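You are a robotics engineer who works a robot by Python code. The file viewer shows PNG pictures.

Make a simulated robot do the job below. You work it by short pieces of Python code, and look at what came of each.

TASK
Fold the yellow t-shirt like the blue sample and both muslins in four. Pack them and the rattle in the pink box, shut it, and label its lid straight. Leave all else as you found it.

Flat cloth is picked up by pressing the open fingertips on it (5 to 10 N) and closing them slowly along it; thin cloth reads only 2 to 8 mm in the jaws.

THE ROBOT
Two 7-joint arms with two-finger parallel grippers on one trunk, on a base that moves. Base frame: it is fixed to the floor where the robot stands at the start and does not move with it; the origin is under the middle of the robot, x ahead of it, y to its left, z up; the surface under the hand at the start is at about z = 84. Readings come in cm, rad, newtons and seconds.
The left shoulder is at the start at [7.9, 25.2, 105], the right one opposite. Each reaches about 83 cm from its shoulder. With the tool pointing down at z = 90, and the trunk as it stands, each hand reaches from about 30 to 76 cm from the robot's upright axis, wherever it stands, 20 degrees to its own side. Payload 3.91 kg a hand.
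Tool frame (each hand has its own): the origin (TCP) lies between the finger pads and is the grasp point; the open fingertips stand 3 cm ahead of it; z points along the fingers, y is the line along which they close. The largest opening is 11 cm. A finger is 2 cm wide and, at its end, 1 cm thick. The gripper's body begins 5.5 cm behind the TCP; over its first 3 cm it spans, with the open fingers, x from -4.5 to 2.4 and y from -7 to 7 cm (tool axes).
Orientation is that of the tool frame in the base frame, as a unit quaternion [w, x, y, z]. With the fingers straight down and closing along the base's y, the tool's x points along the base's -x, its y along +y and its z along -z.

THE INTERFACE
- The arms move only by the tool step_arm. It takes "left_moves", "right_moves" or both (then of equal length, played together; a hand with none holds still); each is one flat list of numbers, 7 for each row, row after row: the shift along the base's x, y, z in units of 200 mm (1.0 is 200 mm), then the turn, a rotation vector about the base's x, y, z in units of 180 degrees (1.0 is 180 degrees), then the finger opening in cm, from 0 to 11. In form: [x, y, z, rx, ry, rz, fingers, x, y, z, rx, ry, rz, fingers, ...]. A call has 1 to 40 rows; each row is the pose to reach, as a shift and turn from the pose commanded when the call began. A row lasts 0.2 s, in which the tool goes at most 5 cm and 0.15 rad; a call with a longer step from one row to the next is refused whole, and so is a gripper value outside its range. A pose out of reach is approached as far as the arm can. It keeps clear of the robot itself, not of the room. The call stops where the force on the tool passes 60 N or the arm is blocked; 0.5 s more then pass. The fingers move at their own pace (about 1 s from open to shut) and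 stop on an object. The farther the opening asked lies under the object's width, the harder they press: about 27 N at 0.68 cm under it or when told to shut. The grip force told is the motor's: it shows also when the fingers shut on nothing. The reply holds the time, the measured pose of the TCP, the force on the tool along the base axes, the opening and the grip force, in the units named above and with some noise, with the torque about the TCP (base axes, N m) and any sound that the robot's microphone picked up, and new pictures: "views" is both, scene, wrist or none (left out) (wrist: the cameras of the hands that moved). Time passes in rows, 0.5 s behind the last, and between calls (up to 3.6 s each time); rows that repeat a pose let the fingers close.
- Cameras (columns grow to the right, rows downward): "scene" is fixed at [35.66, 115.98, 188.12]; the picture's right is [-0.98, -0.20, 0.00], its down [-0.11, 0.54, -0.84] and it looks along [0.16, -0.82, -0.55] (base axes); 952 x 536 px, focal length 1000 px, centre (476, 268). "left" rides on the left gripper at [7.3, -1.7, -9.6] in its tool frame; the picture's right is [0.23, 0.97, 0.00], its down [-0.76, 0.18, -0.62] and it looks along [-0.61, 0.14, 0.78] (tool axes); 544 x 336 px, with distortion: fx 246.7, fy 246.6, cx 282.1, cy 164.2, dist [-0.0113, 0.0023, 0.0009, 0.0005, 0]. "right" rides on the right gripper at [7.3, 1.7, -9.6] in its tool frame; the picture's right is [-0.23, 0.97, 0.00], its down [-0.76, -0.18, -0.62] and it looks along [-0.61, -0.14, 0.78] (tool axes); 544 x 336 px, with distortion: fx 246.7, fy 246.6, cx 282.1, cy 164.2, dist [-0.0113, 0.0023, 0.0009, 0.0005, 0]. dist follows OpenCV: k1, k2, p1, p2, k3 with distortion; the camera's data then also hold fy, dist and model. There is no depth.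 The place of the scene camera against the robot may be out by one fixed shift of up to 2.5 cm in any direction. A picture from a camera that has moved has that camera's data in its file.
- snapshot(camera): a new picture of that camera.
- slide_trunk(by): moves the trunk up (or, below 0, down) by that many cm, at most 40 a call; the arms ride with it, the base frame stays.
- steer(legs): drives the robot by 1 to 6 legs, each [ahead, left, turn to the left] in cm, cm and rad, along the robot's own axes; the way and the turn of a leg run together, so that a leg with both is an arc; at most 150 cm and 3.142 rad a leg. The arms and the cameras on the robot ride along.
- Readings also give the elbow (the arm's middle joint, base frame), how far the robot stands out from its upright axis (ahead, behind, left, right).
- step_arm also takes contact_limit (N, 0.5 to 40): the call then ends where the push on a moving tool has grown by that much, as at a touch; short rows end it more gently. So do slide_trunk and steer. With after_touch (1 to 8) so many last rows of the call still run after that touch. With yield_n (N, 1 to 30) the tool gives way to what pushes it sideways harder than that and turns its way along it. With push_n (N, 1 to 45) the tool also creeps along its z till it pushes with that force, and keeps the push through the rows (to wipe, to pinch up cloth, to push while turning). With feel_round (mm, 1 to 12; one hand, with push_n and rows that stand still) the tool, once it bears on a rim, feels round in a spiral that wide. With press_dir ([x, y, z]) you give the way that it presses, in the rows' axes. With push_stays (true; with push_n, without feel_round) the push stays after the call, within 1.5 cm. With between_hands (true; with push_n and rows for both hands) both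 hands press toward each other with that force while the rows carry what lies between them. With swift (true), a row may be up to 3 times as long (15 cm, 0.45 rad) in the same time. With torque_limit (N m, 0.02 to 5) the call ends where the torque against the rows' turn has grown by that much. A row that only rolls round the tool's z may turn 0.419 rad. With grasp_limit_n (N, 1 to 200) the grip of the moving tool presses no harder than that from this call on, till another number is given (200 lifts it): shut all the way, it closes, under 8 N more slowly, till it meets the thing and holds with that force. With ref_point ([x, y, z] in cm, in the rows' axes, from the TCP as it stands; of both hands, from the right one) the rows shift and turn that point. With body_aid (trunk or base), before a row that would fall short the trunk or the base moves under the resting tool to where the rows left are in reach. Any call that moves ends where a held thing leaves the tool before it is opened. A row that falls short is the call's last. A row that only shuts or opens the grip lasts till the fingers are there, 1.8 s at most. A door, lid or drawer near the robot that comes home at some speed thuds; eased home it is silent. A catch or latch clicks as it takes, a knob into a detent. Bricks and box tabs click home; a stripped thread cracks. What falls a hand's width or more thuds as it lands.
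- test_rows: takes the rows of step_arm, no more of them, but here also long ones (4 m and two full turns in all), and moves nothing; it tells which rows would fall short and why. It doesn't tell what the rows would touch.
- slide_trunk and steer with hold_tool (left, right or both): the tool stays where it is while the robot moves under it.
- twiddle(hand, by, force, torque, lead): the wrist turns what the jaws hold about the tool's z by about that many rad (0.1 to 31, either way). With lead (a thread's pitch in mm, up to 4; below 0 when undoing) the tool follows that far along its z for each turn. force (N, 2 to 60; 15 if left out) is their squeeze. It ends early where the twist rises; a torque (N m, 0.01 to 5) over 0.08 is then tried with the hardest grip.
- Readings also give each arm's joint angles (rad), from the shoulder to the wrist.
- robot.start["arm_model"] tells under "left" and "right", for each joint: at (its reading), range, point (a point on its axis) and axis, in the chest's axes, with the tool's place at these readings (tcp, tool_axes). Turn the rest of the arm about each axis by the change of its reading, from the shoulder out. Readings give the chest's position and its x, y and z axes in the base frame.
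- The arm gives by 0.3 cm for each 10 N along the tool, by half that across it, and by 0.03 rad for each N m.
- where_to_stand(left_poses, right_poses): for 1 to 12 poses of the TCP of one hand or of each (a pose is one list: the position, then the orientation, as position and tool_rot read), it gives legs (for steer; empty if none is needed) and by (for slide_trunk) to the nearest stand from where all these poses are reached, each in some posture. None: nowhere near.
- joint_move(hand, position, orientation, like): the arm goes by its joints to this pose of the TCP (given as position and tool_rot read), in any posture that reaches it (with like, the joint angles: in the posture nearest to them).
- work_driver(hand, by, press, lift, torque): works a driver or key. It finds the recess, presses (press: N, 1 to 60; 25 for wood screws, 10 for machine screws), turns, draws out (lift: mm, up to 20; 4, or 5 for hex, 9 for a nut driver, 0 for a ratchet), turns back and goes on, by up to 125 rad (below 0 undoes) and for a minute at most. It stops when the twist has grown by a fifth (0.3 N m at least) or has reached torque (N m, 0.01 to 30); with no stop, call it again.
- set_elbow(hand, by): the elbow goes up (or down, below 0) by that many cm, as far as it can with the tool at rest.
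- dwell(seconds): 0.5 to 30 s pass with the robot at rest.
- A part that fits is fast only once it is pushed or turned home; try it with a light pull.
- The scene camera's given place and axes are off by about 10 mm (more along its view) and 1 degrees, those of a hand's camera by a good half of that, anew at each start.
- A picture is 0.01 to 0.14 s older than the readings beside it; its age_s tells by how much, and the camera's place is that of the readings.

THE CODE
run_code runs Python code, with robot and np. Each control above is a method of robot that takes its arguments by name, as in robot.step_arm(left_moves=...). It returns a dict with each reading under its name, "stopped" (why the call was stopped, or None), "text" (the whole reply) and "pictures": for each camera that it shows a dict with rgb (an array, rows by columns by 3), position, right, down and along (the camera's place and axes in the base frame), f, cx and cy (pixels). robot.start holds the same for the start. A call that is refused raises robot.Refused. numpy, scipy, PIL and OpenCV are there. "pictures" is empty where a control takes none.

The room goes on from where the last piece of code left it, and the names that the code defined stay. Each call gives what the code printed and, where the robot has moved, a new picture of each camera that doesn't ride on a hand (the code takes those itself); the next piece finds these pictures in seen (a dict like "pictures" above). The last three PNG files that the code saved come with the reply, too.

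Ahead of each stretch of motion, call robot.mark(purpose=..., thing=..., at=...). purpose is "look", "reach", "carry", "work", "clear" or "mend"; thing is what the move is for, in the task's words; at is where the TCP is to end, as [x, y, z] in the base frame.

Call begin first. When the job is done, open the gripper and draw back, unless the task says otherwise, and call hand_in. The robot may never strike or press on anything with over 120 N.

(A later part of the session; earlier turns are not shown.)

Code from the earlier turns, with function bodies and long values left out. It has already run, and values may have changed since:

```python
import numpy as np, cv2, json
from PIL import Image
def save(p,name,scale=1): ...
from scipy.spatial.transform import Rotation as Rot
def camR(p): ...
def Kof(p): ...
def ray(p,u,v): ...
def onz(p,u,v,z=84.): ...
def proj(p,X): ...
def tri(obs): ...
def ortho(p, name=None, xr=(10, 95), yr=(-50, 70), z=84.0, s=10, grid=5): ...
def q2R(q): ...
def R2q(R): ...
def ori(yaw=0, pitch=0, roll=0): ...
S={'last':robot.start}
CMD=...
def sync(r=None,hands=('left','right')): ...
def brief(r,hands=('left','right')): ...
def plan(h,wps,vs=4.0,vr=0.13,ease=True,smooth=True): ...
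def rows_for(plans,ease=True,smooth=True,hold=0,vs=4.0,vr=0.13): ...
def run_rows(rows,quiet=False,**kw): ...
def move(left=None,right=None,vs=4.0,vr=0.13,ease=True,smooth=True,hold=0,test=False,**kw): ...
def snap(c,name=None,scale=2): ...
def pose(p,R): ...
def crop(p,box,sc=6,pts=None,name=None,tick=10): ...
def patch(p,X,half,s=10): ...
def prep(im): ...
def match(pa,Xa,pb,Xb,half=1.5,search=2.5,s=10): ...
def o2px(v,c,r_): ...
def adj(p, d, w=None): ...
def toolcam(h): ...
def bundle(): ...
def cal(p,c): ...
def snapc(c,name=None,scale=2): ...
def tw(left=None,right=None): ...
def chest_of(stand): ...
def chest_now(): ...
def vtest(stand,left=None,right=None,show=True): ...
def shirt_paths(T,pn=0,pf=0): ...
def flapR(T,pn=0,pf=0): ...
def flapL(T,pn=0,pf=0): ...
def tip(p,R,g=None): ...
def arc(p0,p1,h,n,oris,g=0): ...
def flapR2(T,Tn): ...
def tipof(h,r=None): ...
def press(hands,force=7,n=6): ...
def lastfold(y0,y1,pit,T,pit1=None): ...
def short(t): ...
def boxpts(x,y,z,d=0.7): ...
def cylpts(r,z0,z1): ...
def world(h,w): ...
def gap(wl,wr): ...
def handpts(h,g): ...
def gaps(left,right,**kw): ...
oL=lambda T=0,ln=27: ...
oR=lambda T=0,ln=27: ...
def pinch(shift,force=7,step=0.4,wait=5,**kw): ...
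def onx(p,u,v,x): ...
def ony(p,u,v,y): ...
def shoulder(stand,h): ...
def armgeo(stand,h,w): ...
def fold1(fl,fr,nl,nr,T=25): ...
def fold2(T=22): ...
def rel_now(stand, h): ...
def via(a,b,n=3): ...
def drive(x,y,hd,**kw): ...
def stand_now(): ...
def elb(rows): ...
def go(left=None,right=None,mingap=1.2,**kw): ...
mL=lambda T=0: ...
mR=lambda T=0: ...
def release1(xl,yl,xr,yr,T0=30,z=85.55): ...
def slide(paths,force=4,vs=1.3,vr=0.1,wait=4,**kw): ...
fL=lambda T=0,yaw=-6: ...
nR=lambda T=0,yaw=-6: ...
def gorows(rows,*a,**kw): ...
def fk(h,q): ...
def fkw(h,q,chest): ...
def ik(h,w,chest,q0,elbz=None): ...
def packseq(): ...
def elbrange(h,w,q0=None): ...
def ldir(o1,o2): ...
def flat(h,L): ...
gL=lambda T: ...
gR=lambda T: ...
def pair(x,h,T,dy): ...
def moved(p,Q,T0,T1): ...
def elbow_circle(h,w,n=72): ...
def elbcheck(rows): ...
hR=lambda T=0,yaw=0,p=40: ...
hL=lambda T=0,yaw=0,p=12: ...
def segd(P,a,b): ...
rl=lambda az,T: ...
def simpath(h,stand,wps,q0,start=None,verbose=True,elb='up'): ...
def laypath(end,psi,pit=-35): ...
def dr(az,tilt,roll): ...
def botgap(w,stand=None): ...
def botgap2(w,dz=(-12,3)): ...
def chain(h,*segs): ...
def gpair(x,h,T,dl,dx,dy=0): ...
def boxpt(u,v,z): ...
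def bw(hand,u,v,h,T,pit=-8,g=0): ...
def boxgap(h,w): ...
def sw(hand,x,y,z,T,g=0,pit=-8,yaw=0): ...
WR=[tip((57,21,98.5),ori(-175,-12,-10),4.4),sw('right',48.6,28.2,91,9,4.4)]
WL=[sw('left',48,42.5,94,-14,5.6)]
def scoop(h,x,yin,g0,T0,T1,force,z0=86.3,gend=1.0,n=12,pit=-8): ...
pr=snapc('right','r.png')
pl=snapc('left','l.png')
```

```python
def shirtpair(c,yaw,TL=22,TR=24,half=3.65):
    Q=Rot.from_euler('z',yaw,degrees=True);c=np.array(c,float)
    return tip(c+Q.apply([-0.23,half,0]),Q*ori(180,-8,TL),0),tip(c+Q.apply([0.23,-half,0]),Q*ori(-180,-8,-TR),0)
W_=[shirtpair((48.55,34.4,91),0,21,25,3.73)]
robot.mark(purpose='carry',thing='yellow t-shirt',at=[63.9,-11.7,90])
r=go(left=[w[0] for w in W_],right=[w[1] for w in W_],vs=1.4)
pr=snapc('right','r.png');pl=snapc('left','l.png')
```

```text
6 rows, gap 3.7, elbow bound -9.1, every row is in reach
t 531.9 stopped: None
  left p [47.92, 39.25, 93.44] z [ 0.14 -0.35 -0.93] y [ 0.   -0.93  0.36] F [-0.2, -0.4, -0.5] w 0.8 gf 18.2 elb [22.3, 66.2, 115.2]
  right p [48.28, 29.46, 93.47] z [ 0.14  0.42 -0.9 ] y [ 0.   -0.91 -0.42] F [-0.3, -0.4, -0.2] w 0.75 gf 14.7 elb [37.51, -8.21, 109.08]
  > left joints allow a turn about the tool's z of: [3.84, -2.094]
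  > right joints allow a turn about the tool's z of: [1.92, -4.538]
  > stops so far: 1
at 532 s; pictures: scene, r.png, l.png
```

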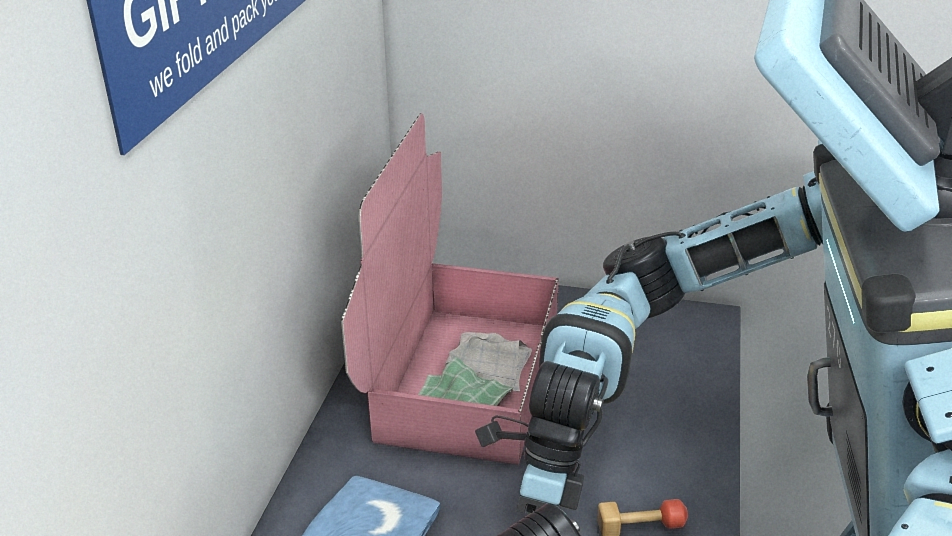

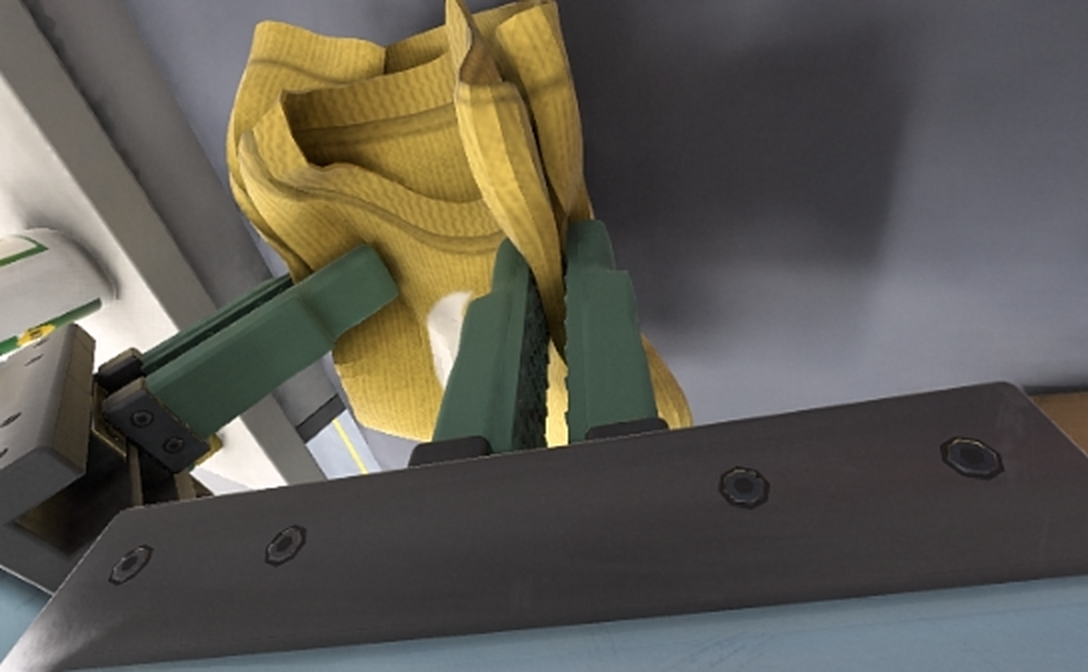

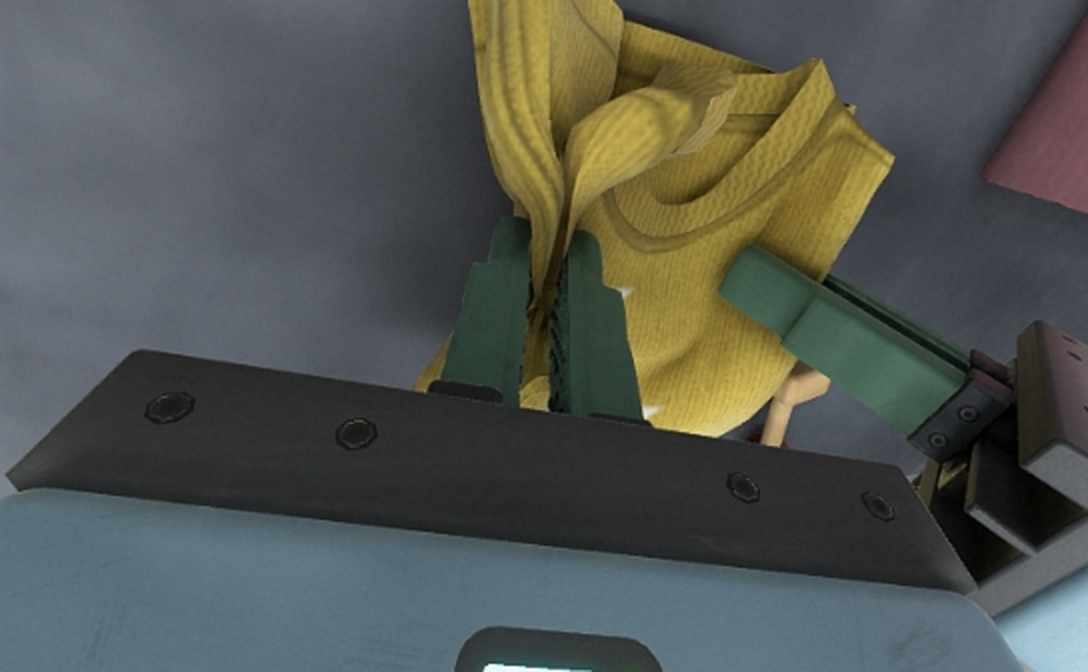

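```python
W_=[shirtpair((48.3,31,102),4,22,24,3.7)]
r=go(left=[w[0] for w in W_],right=[w[1] for w in W_],vs=2.5)
fin=[shirtpair(boxpt(0.7,0.3,z),-1.8,23,23,3.7) for z in(102,94,87.5)]
for st in[(5.5,11,-12,124.6),(6,10,-13,124.6)]:
    vtest(st,left=[tip((53,20,102),ori(168,-8,22),0)]+[w[0] for w in fin],right=[tip((51,12,102),ori(-192,-8,-24),0)]+[w[1] for w in fin]);print([np.round(armgeo(st,h,w[i]),1).tolist() for w in fin for i,h in enumerate(('left','right'))])
print(boxgap('left',fin[-1][0]),boxgap('right',fin[-1][1]))
ps=snapc('scene','s.png')
```

```text
6 rows, gap 3.6, elbow bound -12.5, every row is in reach
t 534.2 stopped: None
  left p [47.3, 35.76, 104.49] z [ 0.17 -0.36 -0.92] y [ 0.07 -0.92  0.38] F [0.0, -0.4, -0.2] w 0.8 gf 18.1 elb [24.11, 65.9, 119.1]
  right p [48.36, 26.08, 104.48] z [ 0.11  0.41 -0.91] y [ 0.06 -0.91 -0.41] F [-0.2, -0.4, -0.2] w 0.75 gf 14.6 elb [39.59, -10.92, 114.28]
  > left joints allow a turn about the tool's z of: [4.014, -1.92]
  > right joints allow a turn about the tool's z of: [1.92, -4.363]
  > stops so far: 1
(5.5, 11, -12, 124.6) every row is in reach
[[58.0, 5.8], [57.9, -33.0], [58.9, 6.5], [58.8, -32.1], [60.3, 7.9], [60.2, -30.4]]
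(6, 10, -13, 124.6) every row is in reach
[[56.6, 4.0], [57.7, -33.7], [57.5, 4.6], [58.6, -32.9], [58.9, 5.8], [60.0, -31.1]]
[ 5.77279793  3.76380791 19.24883246  2.29739652] [ 6.22648246 18.65536984  4.31621216  1.83739652]
at 534 s; pictures: scene, s.png
```

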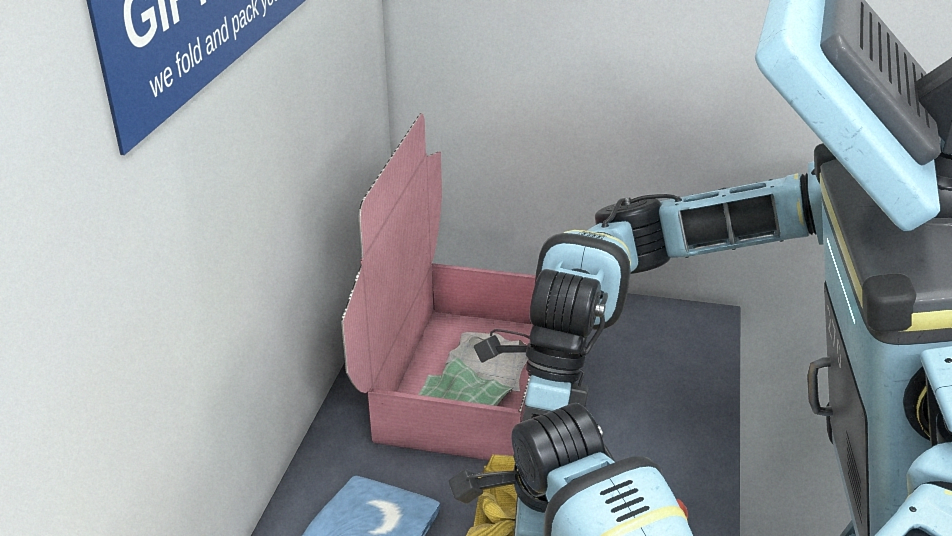

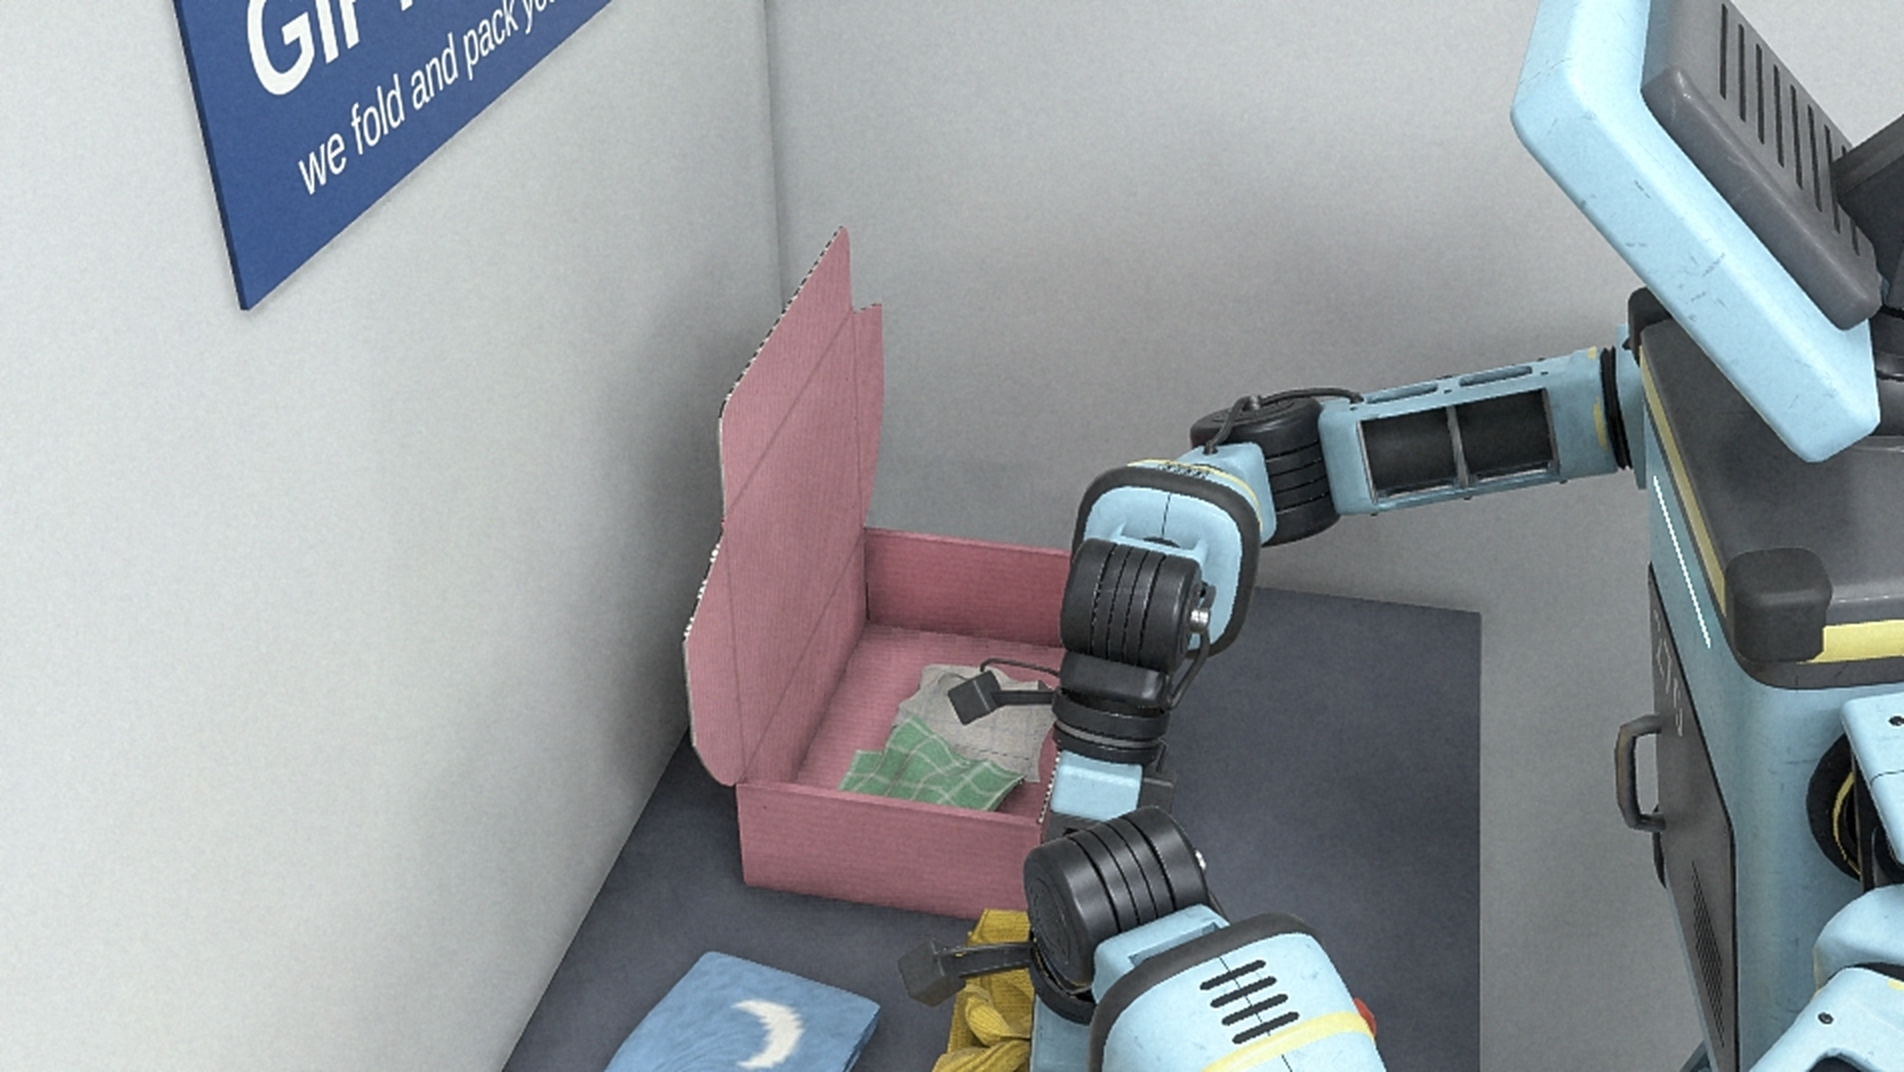

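```python
r=drive(5.5,11,-12)
c0=(tipof('left')+tipof('right'))/2;print(c0)
W_=[shirtpair((59,2,103),-6,22.5,23.5,3.7),shirtpair(boxpt(0.4,0.3,100.5),-1.8,23,23,3.7)]
r=go(left=[w[0] for w in W_],right=[w[1] for w in W_],vs=2.6)
pr=snapc('right','r.png');pl=snapc('left','l.png');ps=snapc('scene');crop(ps,(360,200,600,470),4,name='s.png');print(tipof('left'),tipof('right'))
```

```text
t 535.7 stopped: None
  left p [52.84, 19.91, 104.46] z [ 0.06 -0.39 -0.92] y [-0.19 -0.91  0.37] F [-0.1, -0.3, -0.2] w 0.8 gf 17.8 elb [38.98, 55.3, 119.11]
  right p [51.1, 10.36, 104.48] z [ 0.22  0.36 -0.91] y [-0.2  -0.89 -0.41] F [-0.3, -0.1, -0.1] w 0.75 gf 14.8 elb [32.38, -22.81, 114.29]
  > stops so far: 1
[5.18, 11.05, -0.224] [53.0, 28.0, 58.0, 34.0]
[ 52.38708365  15.09456701 101.73419343]
13 rows, gap 3.6, elbow bound -32.7, every row is in reach
t 539.6 stopped: None
  left p [63.81, -6.55, 103.21] z [ 0.13 -0.39 -0.91] y [-0.03 -0.92  0.39] F [-0.1, -0.4, -0.3] w 0.8 gf 17.7 elb [44.6, 26.71, 119.28]
  right p [63.96, -16.36, 103.19] z [ 0.15  0.38 -0.91] y [-0.03 -0.92 -0.39] F [-0.2, -0.3, -0.1] w 0.75 gf 14.6 elb [30.8, -28.99, 117.48]
  > left joints allow a turn about the tool's z of: [4.014, -1.92]
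  > right joints allow a turn about the tool's z of: [2.618, -3.316]
  > stops so far: 1
[ 64.19832905  -7.71324749 100.47210741] [ 64.41315008 -15.21222584 100.45554037]
at 540 s; pictures: scene, r.png, l.png, s.png
```

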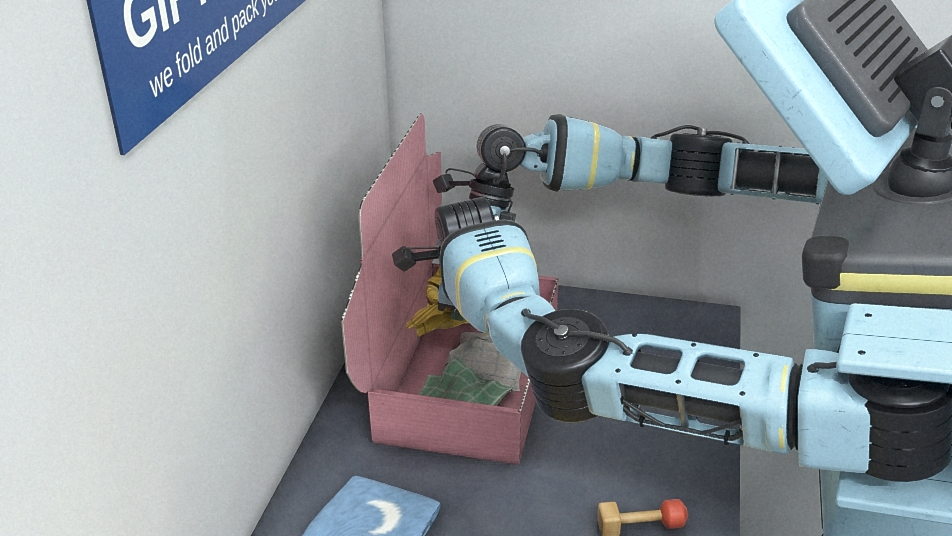

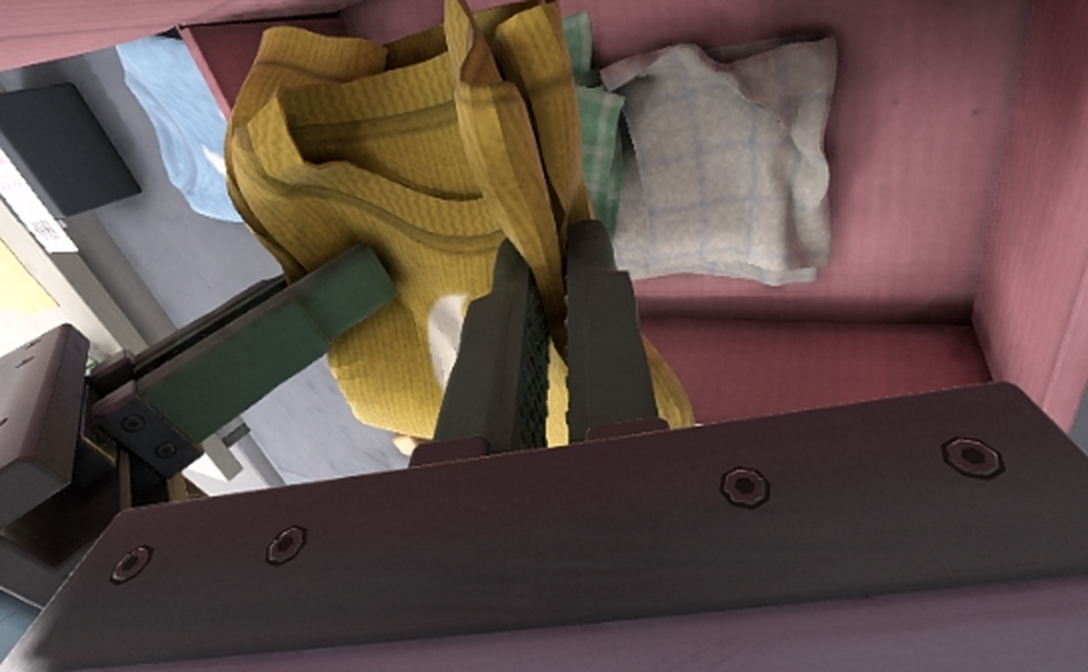

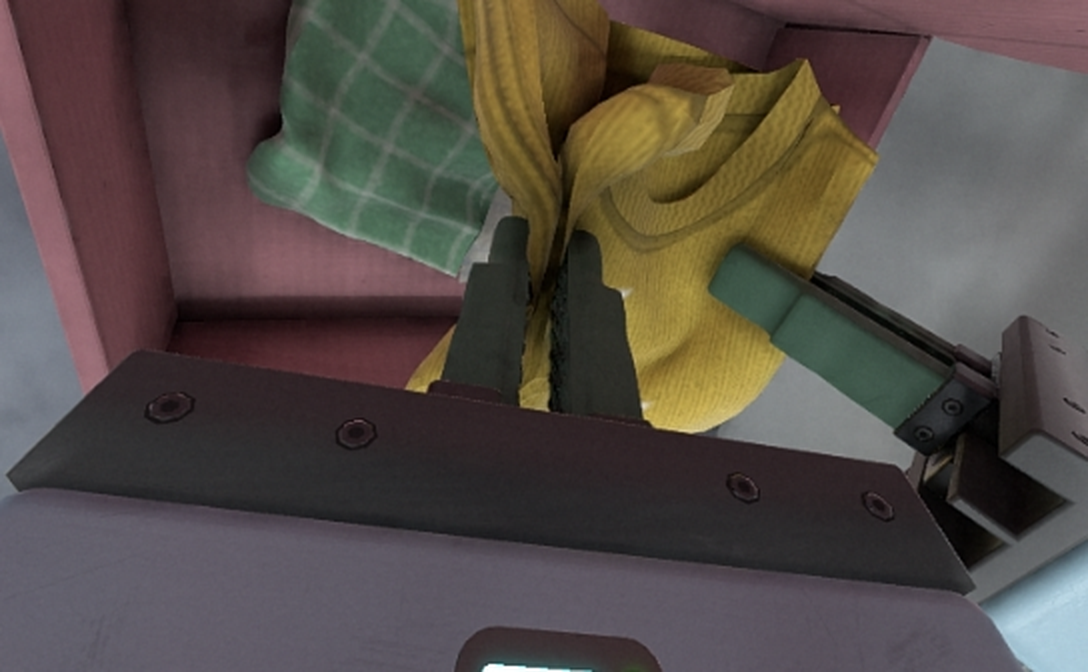

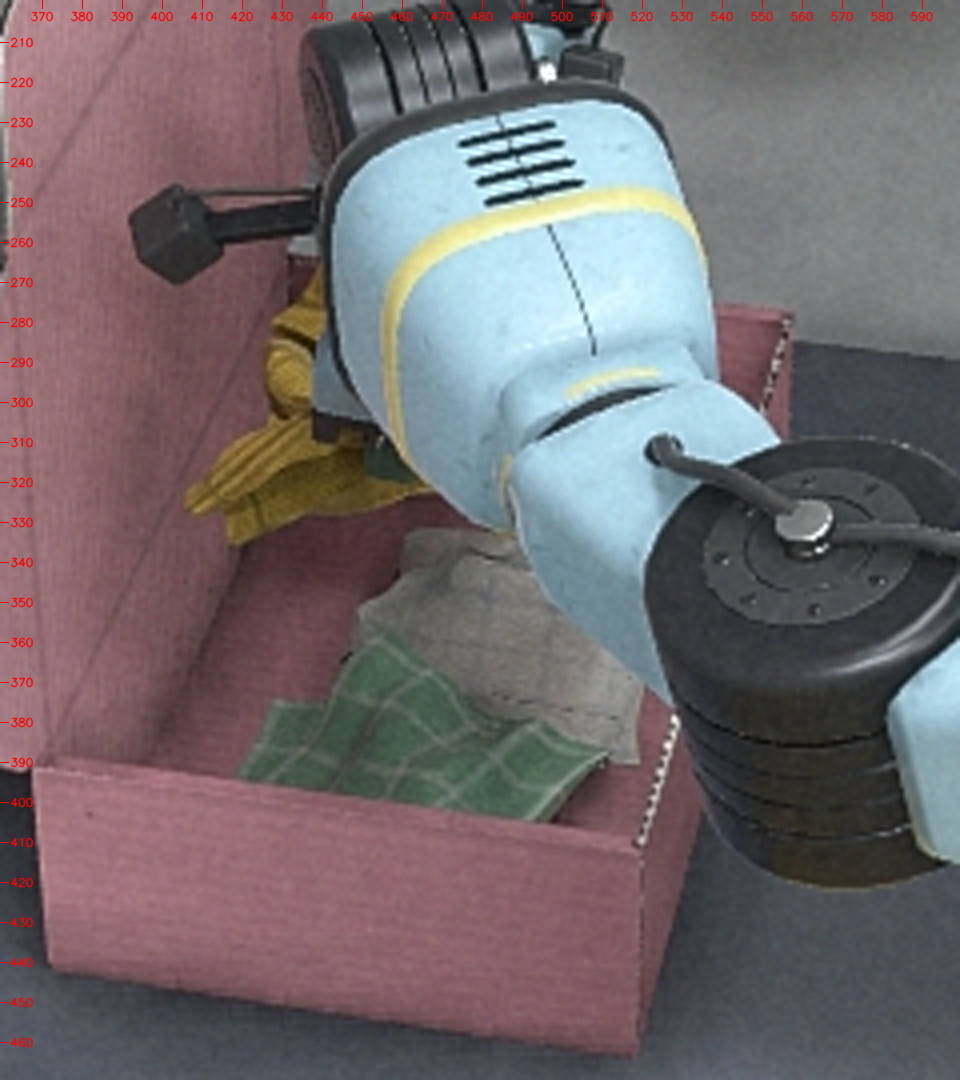

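```python
W_=[shirtpair(boxpt(0.4,0.3,z),-1.8,23,23,3.7) for z in(87.6,)]
r=go(left=[w[0] for w in W_],right=[w[1] for w in W_],vs=1.6,hold=1)
pr=snapc('right','r.png');pl=snapc('left','l.png');print(tipof('left'),tipof('right'))
```

```text
11 rows, gap 3.6, elbow bound -32.4, every row is in reach
t 542.2 stopped: None
  left p [63.83, -6.57, 90.35] z [ 0.13 -0.39 -0.91] y [-0.03 -0.92  0.39] F [-0.1, -0.2, -0.2] w 0.8 gf 17.9 elb [42.4, 24.49, 113.19]
  right p [64.0, -16.38, 90.3] z [ 0.15  0.38 -0.91] y [-0.03 -0.92 -0.39] F [-0.1, -0.1, 0.2] w 0.75 gf 14.8 elb [30.7, -25.71, 112.51]
  > left joints allow a turn about the tool's z of: [3.84, -2.094]
  > right joints allow a turn about the tool's z of: [2.793, -3.142]
  > stops so far: 1
[64.21951955 -7.73285371 87.61210925] [ 64.45315008 -15.23222584  87.56554037]
at 543 s; pictures: scene, r.png, l.png
```

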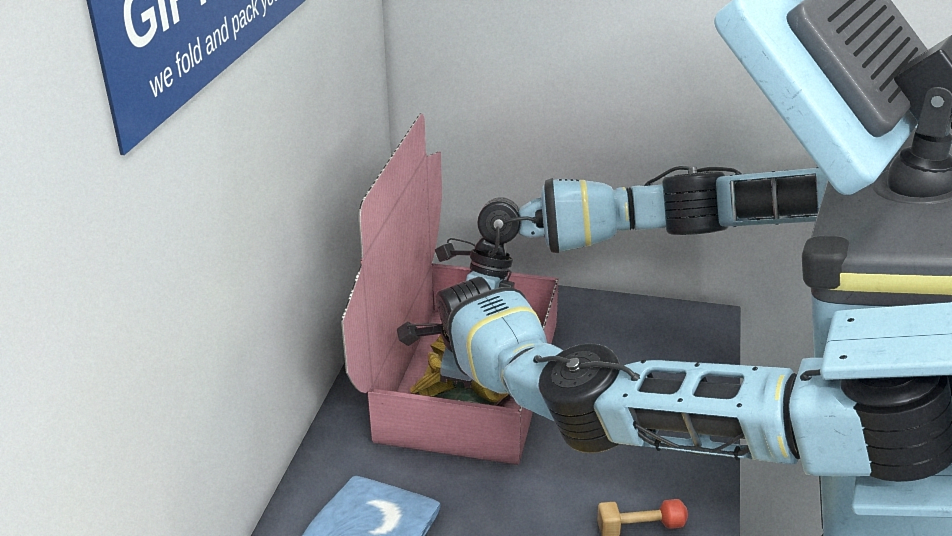

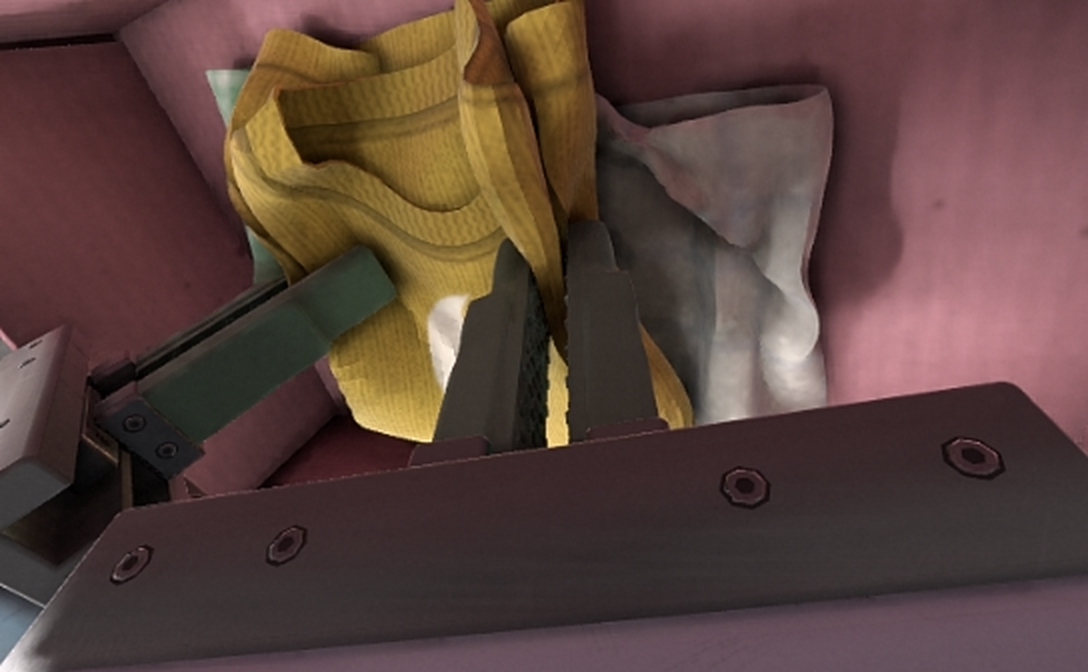

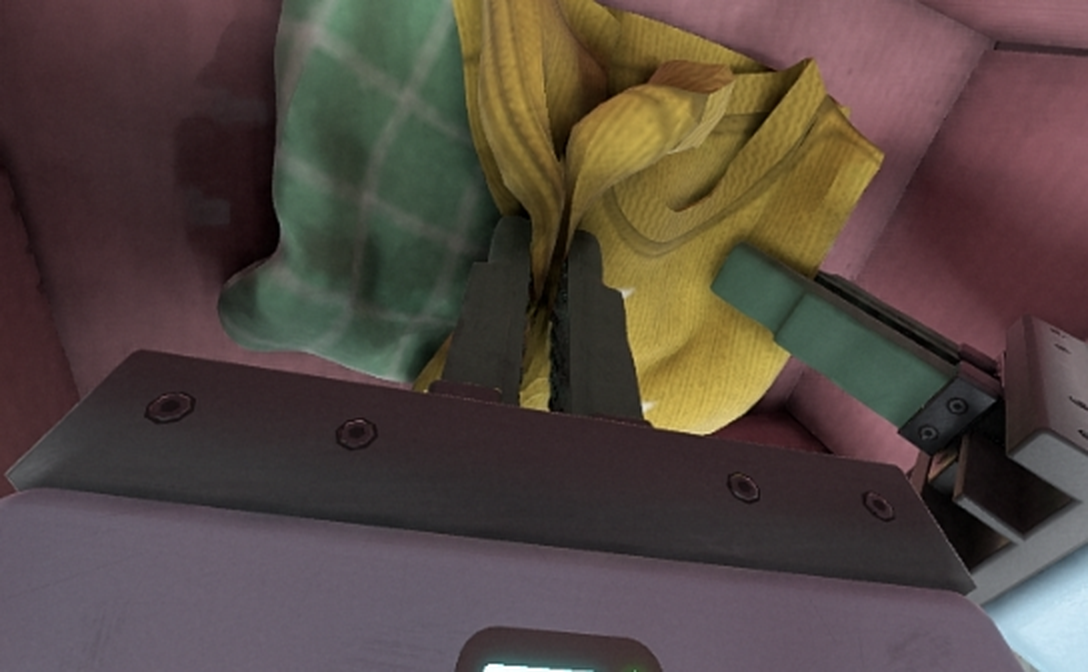

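```python
def relp(half,z,T,g):
    a,b=shirtpair(boxpt(0.4,0.3,z),-1.8,T,T,half);return (a[0],a[1],g),(b[0],b[1],g)
W1=[relp(4.2,87.5,22,1.8),relp(5.0,87.7,19,3.4),relp(5.9,88.2,16,4.8),relp(7.0,89.5,14,5.2),relp(7.6,92,12,5.4)];W2=[relp(7.6,102,10,7)]
rows={h:[(CMD[h]['p'],CMD[h]['R'],1.6)]+chain(h,([w[i] for w in W1],0.75,0.06,False),([w[i] for w in W2],3,0.1,True)) for i,h in enumerate(('left','right'))}
n=max(len(L) for L in rows.values());rows={h:L+[L[-1]]*(n-len(L)) for h,L in rows.items()}
print([np.round(np.min([boxgap(h,w) for w in rows[h]],0),1) for h in rows])
robot.mark(purpose='clear',thing='yellow t-shirt',at=[64,-4,105])
r=gorows(rows)
pr=snapc('right','r.png');pl=snapc('left','l.png')
Image.fromarray(np.hstack([ortho(p,None,xr=(52,76),yr=(-26,5),z=88,s=26,grid=2) for p in(pl,pr)])).save('o.png')
```

```text
[array([ 5.5,  2.8, 19.2,  2.6]), array([ 5.9, 18.6,  3.4,  2.1])]
15 rows, gap 3.6, elbow bound -32.3, every row is in reach
t 551.6 stopped: None
  left p [63.97, -3.22, 104.9] z [ 0.13 -0.18 -0.98] y [-0.03 -0.98  0.18] F [-0.2, -0.4, -0.1] w 7.1 gf 0.1 elb [44.7, 25.97, 121.79]
  right p [63.86, -19.65, 104.95] z [ 0.15  0.17 -0.97] y [-0.03 -0.98 -0.18] F [0.2, -0.3, -0.3] w 7.1 gf 0.0 elb [31.1, -29.3, 120.0]
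  > left joints allow a turn about the tool's z of: [4.014, -1.92]
  > right joints allow a turn about the tool's z of: [2.618, -3.316]
  > stops so far: 1
at 552 s; pictures: scene, r.png, l.png, o.png
```

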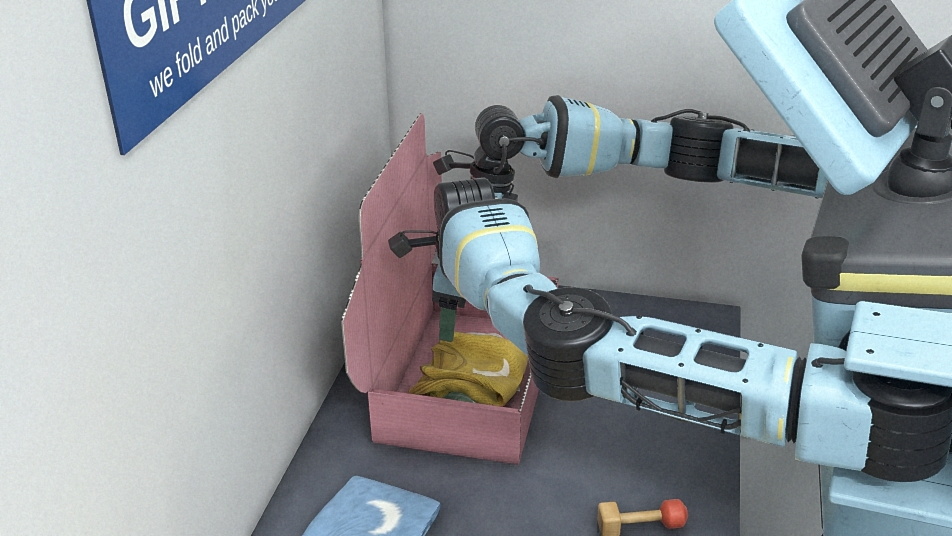

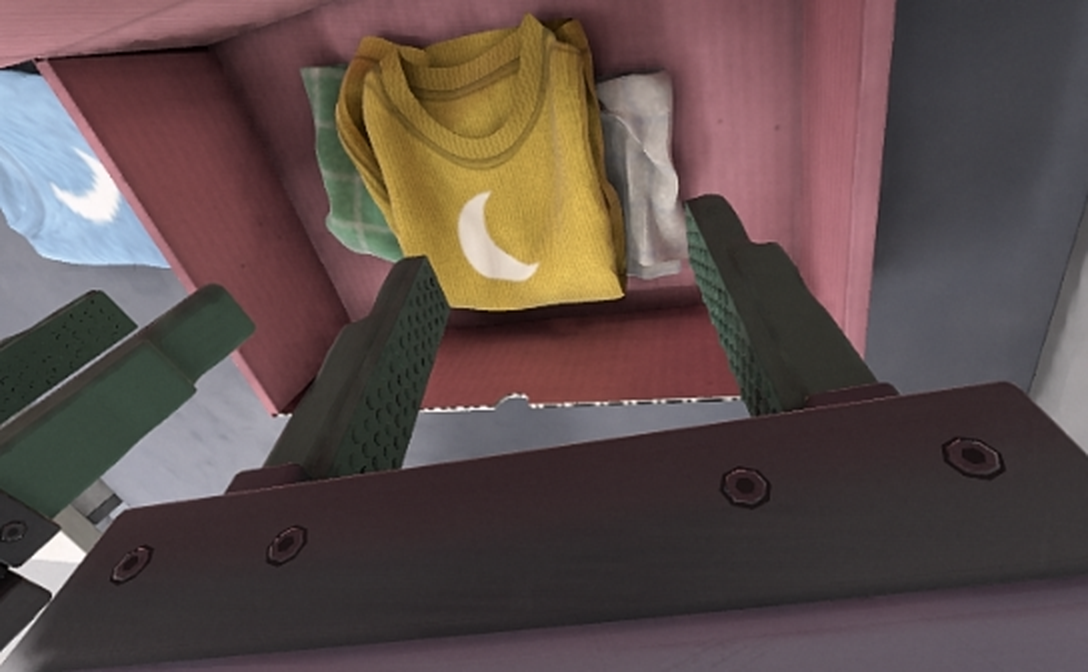

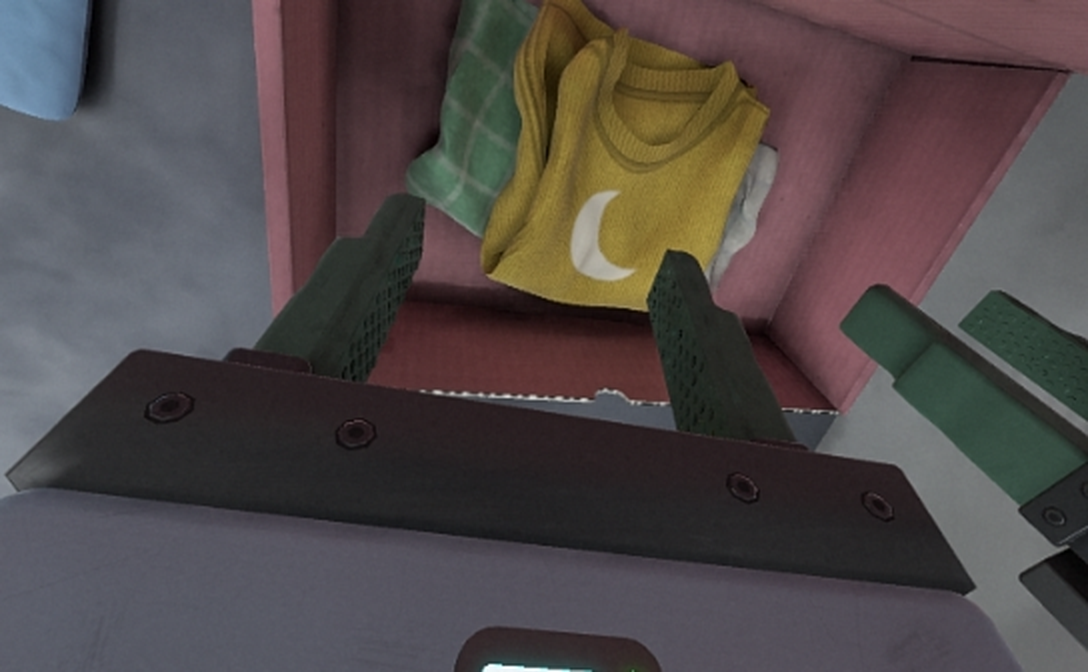

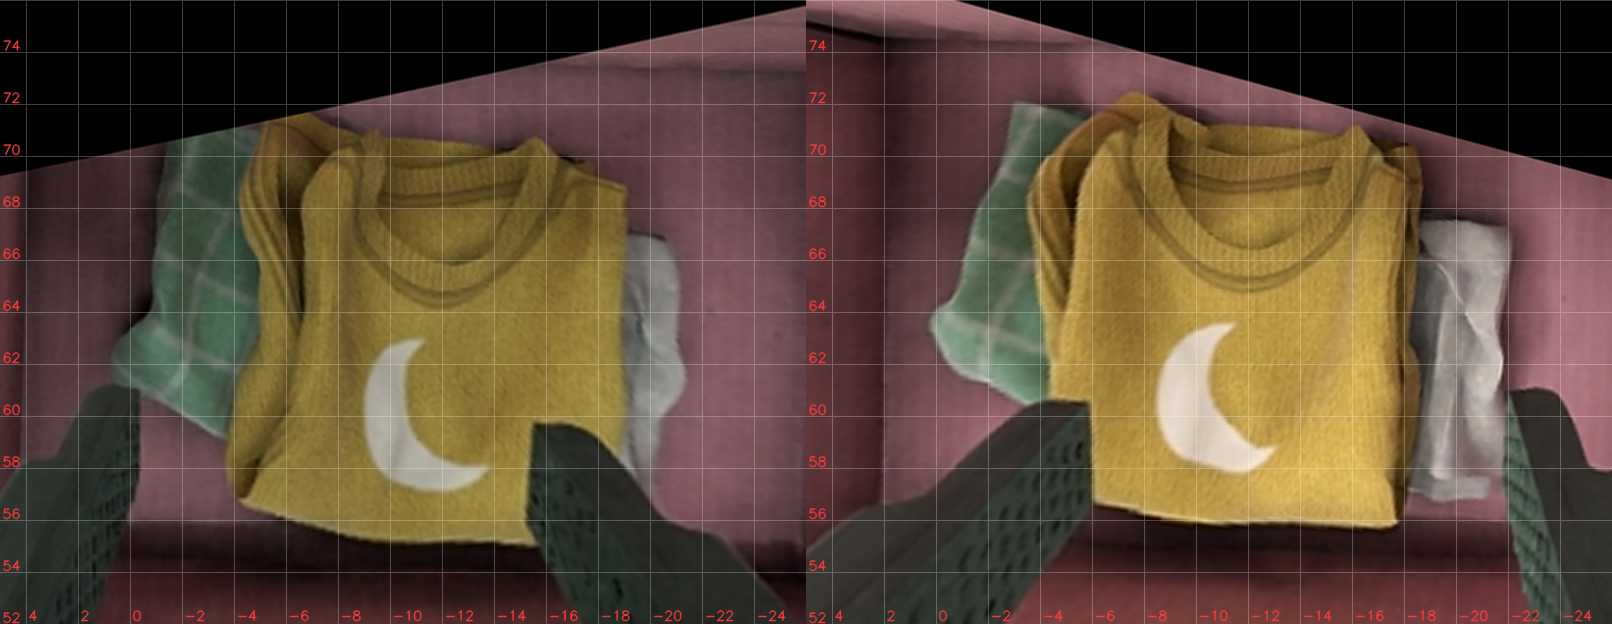

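```python
import inspect
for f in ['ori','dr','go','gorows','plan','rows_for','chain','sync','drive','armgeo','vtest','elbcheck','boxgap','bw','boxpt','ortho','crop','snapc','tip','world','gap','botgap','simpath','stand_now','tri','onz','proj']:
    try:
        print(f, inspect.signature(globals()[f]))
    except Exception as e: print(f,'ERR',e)
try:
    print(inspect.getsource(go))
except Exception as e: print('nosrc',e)
P=snapc('scene','sc0')
print(S['last']['text'])
print(CMD)
```

```text
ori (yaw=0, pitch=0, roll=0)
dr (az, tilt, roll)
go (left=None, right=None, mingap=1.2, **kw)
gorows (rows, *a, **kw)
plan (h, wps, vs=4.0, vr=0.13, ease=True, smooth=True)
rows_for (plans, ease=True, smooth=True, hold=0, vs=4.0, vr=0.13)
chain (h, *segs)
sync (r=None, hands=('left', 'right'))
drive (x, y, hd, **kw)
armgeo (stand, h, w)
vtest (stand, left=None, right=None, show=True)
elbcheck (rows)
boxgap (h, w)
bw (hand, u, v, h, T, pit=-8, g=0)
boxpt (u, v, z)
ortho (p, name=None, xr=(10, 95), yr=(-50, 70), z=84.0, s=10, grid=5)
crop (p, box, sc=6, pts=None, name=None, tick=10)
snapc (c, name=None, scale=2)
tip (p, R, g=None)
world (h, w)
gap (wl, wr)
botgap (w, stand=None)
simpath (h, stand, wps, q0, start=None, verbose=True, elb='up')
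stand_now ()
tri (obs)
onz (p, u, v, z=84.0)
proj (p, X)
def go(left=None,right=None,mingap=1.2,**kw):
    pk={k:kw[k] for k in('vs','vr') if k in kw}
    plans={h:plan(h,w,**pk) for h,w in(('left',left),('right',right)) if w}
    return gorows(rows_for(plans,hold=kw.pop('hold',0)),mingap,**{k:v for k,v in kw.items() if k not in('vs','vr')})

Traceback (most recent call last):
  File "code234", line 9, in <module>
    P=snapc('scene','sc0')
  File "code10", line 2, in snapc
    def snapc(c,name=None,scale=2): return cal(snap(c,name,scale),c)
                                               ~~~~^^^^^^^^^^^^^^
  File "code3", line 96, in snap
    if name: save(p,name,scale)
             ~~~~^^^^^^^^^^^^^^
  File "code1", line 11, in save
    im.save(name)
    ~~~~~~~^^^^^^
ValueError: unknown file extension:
at 552 s; pictures: none, as the robot has not moved
```

```python
P=snapc('scene','sc0.png')
print(S['last']['text'])
print(CMD)
```

```text
time_s: 551.6
left_position: [63.97, -3.22, 104.9]
left_tool_rot: [0.09, 0.994, -0.01, 0.066]
left_ft_force: [-0.2, -0.4, -0.1]
left_wrist_torque: [0.03, -0.02, 0.0]
left_width: 7.1
left_grip_force: 0.1
left_joint angles: [1.695, 0.026, -1.415, 0.909, -1.765, 1.417, 1.072]
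left_elbow: [44.7, 25.97, 121.79]
right_position: [63.86, -19.65, 104.95]
right_tool_rot: [-0.088, 0.993, -0.021, 0.072]
right_ft_force: [0.2, -0.3, -0.3]
right_wrist_torque: [0.02, 0.02, 0.01]
right_width: 7.1
right_grip_force: 0.0
right_joint angles: [1.62, 0.347, -1.216, 0.92, -1.754, 1.518, 0.351]
right_elbow: [31.1, -29.3, 120.0]
left joints allow a turn about the tool's z of: [4.014, -1.92]
right joints allow a turn about the tool's z of: [2.618, -3.316]
trunk travel left (down, up): [-49.4, 2.0]
robot x, y, heading: [5.19, 11.04, -0.226]
stands out: [73.0, 28.0, 31.0, 42.0]
chest position: [5.32, 11.14, 124.61]
chest axes: [[0.9547, -0.2127, -0.208], [0.2174, 0.9761, 0.0], [0.203, -0.0452, 0.9781]]
stops so far: 1
{'left': {'p': array([ 63.91695185,  -3.33050322, 104.92567101]), 'R': Rotation.from_matrix(array([[ 0.99053854, -0.03093356,  0.13370309],
                            [-0.00694984, -0.98432181, -0.17624493],
                            [ 0.13705875,  0.17364818, -0.97522367]])), 'g': np.float64(7.0)}, 'right': {'p': array([ 63.86687329, -19.56869225, 104.92567101]), 'R': Rotation.from_matrix(array([[ 0.98902032, -0.03093356,  0.14450577],
                            [-0.0552603 , -0.98432181,  0.16750186],
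                            [ 0.13705875, -0.17364818, -0.97522367]])), 'g': np.float64(7.0)}}
at 552 s; pictures: sc0.png
```

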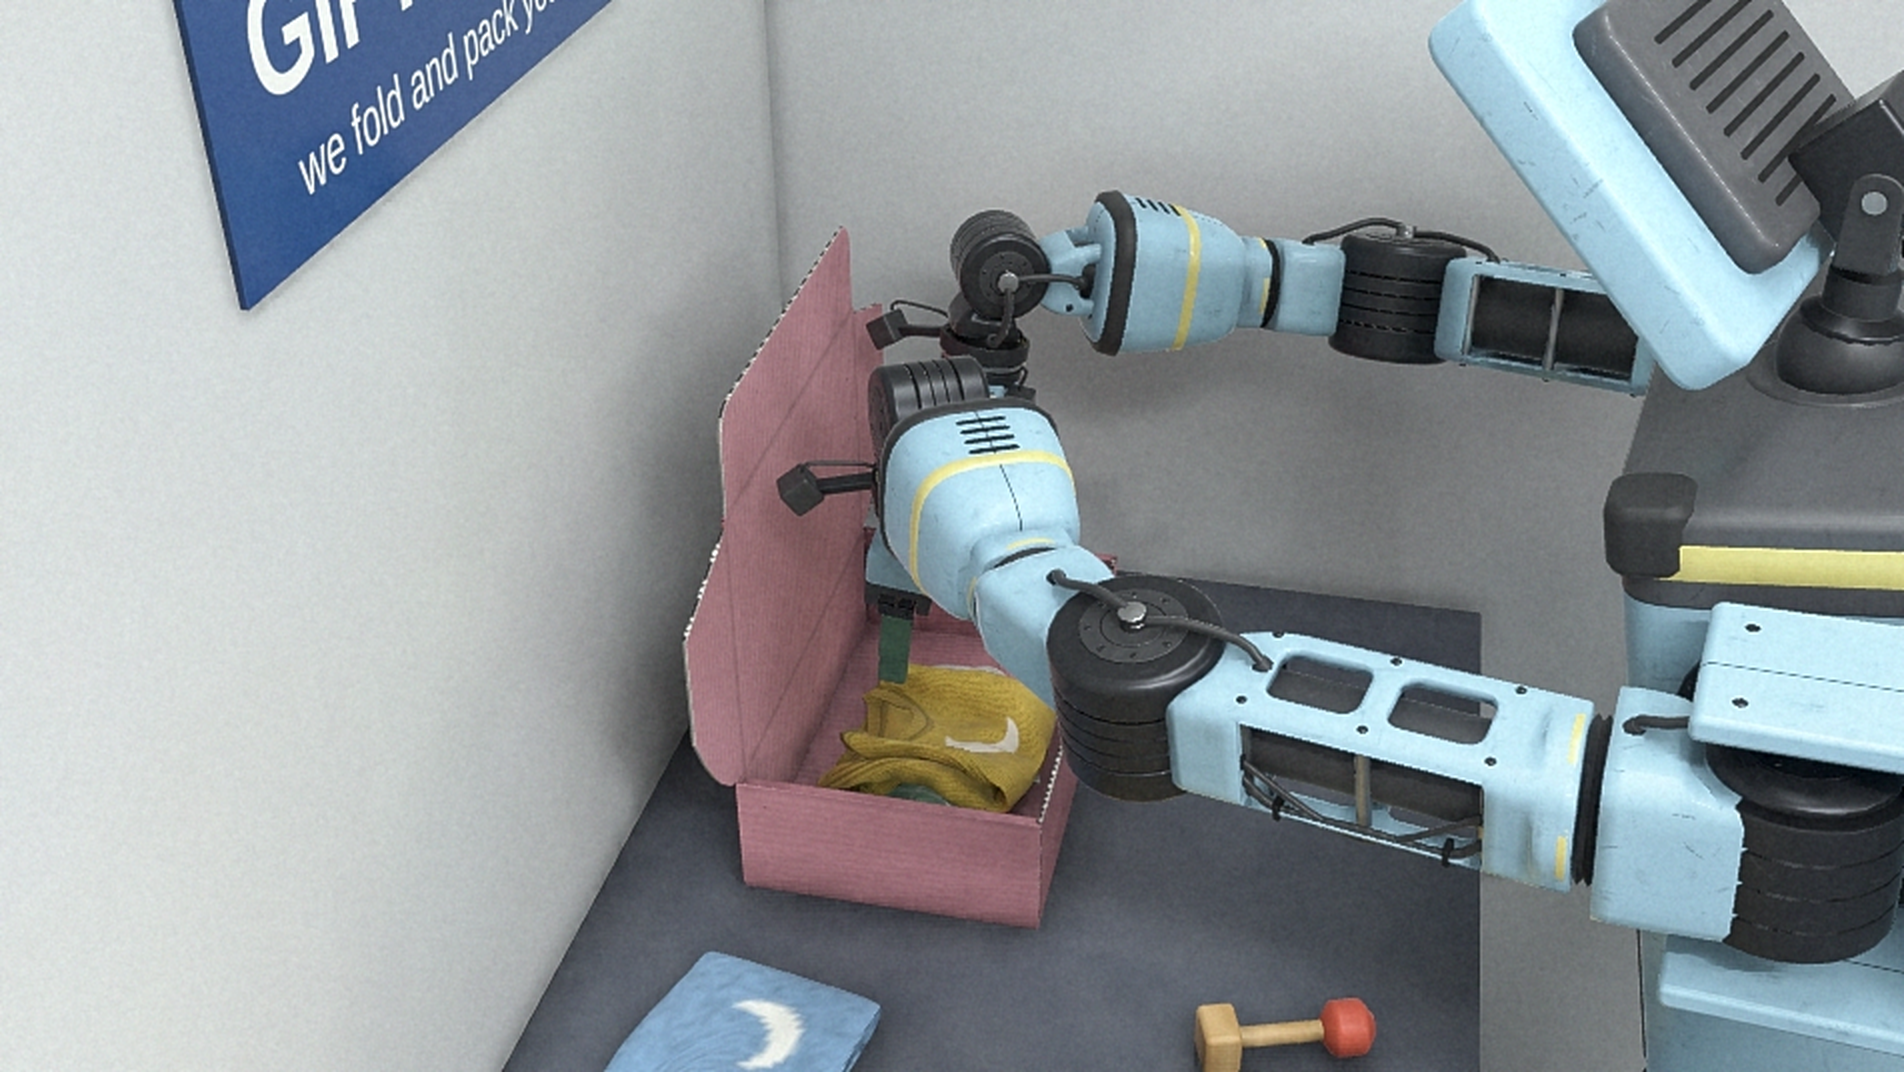

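```python
PL=snapc('left','l0.png');PR=snapc('right','r0.png')
```

```text
at 552 s; pictures: l0.png, r0.png
```

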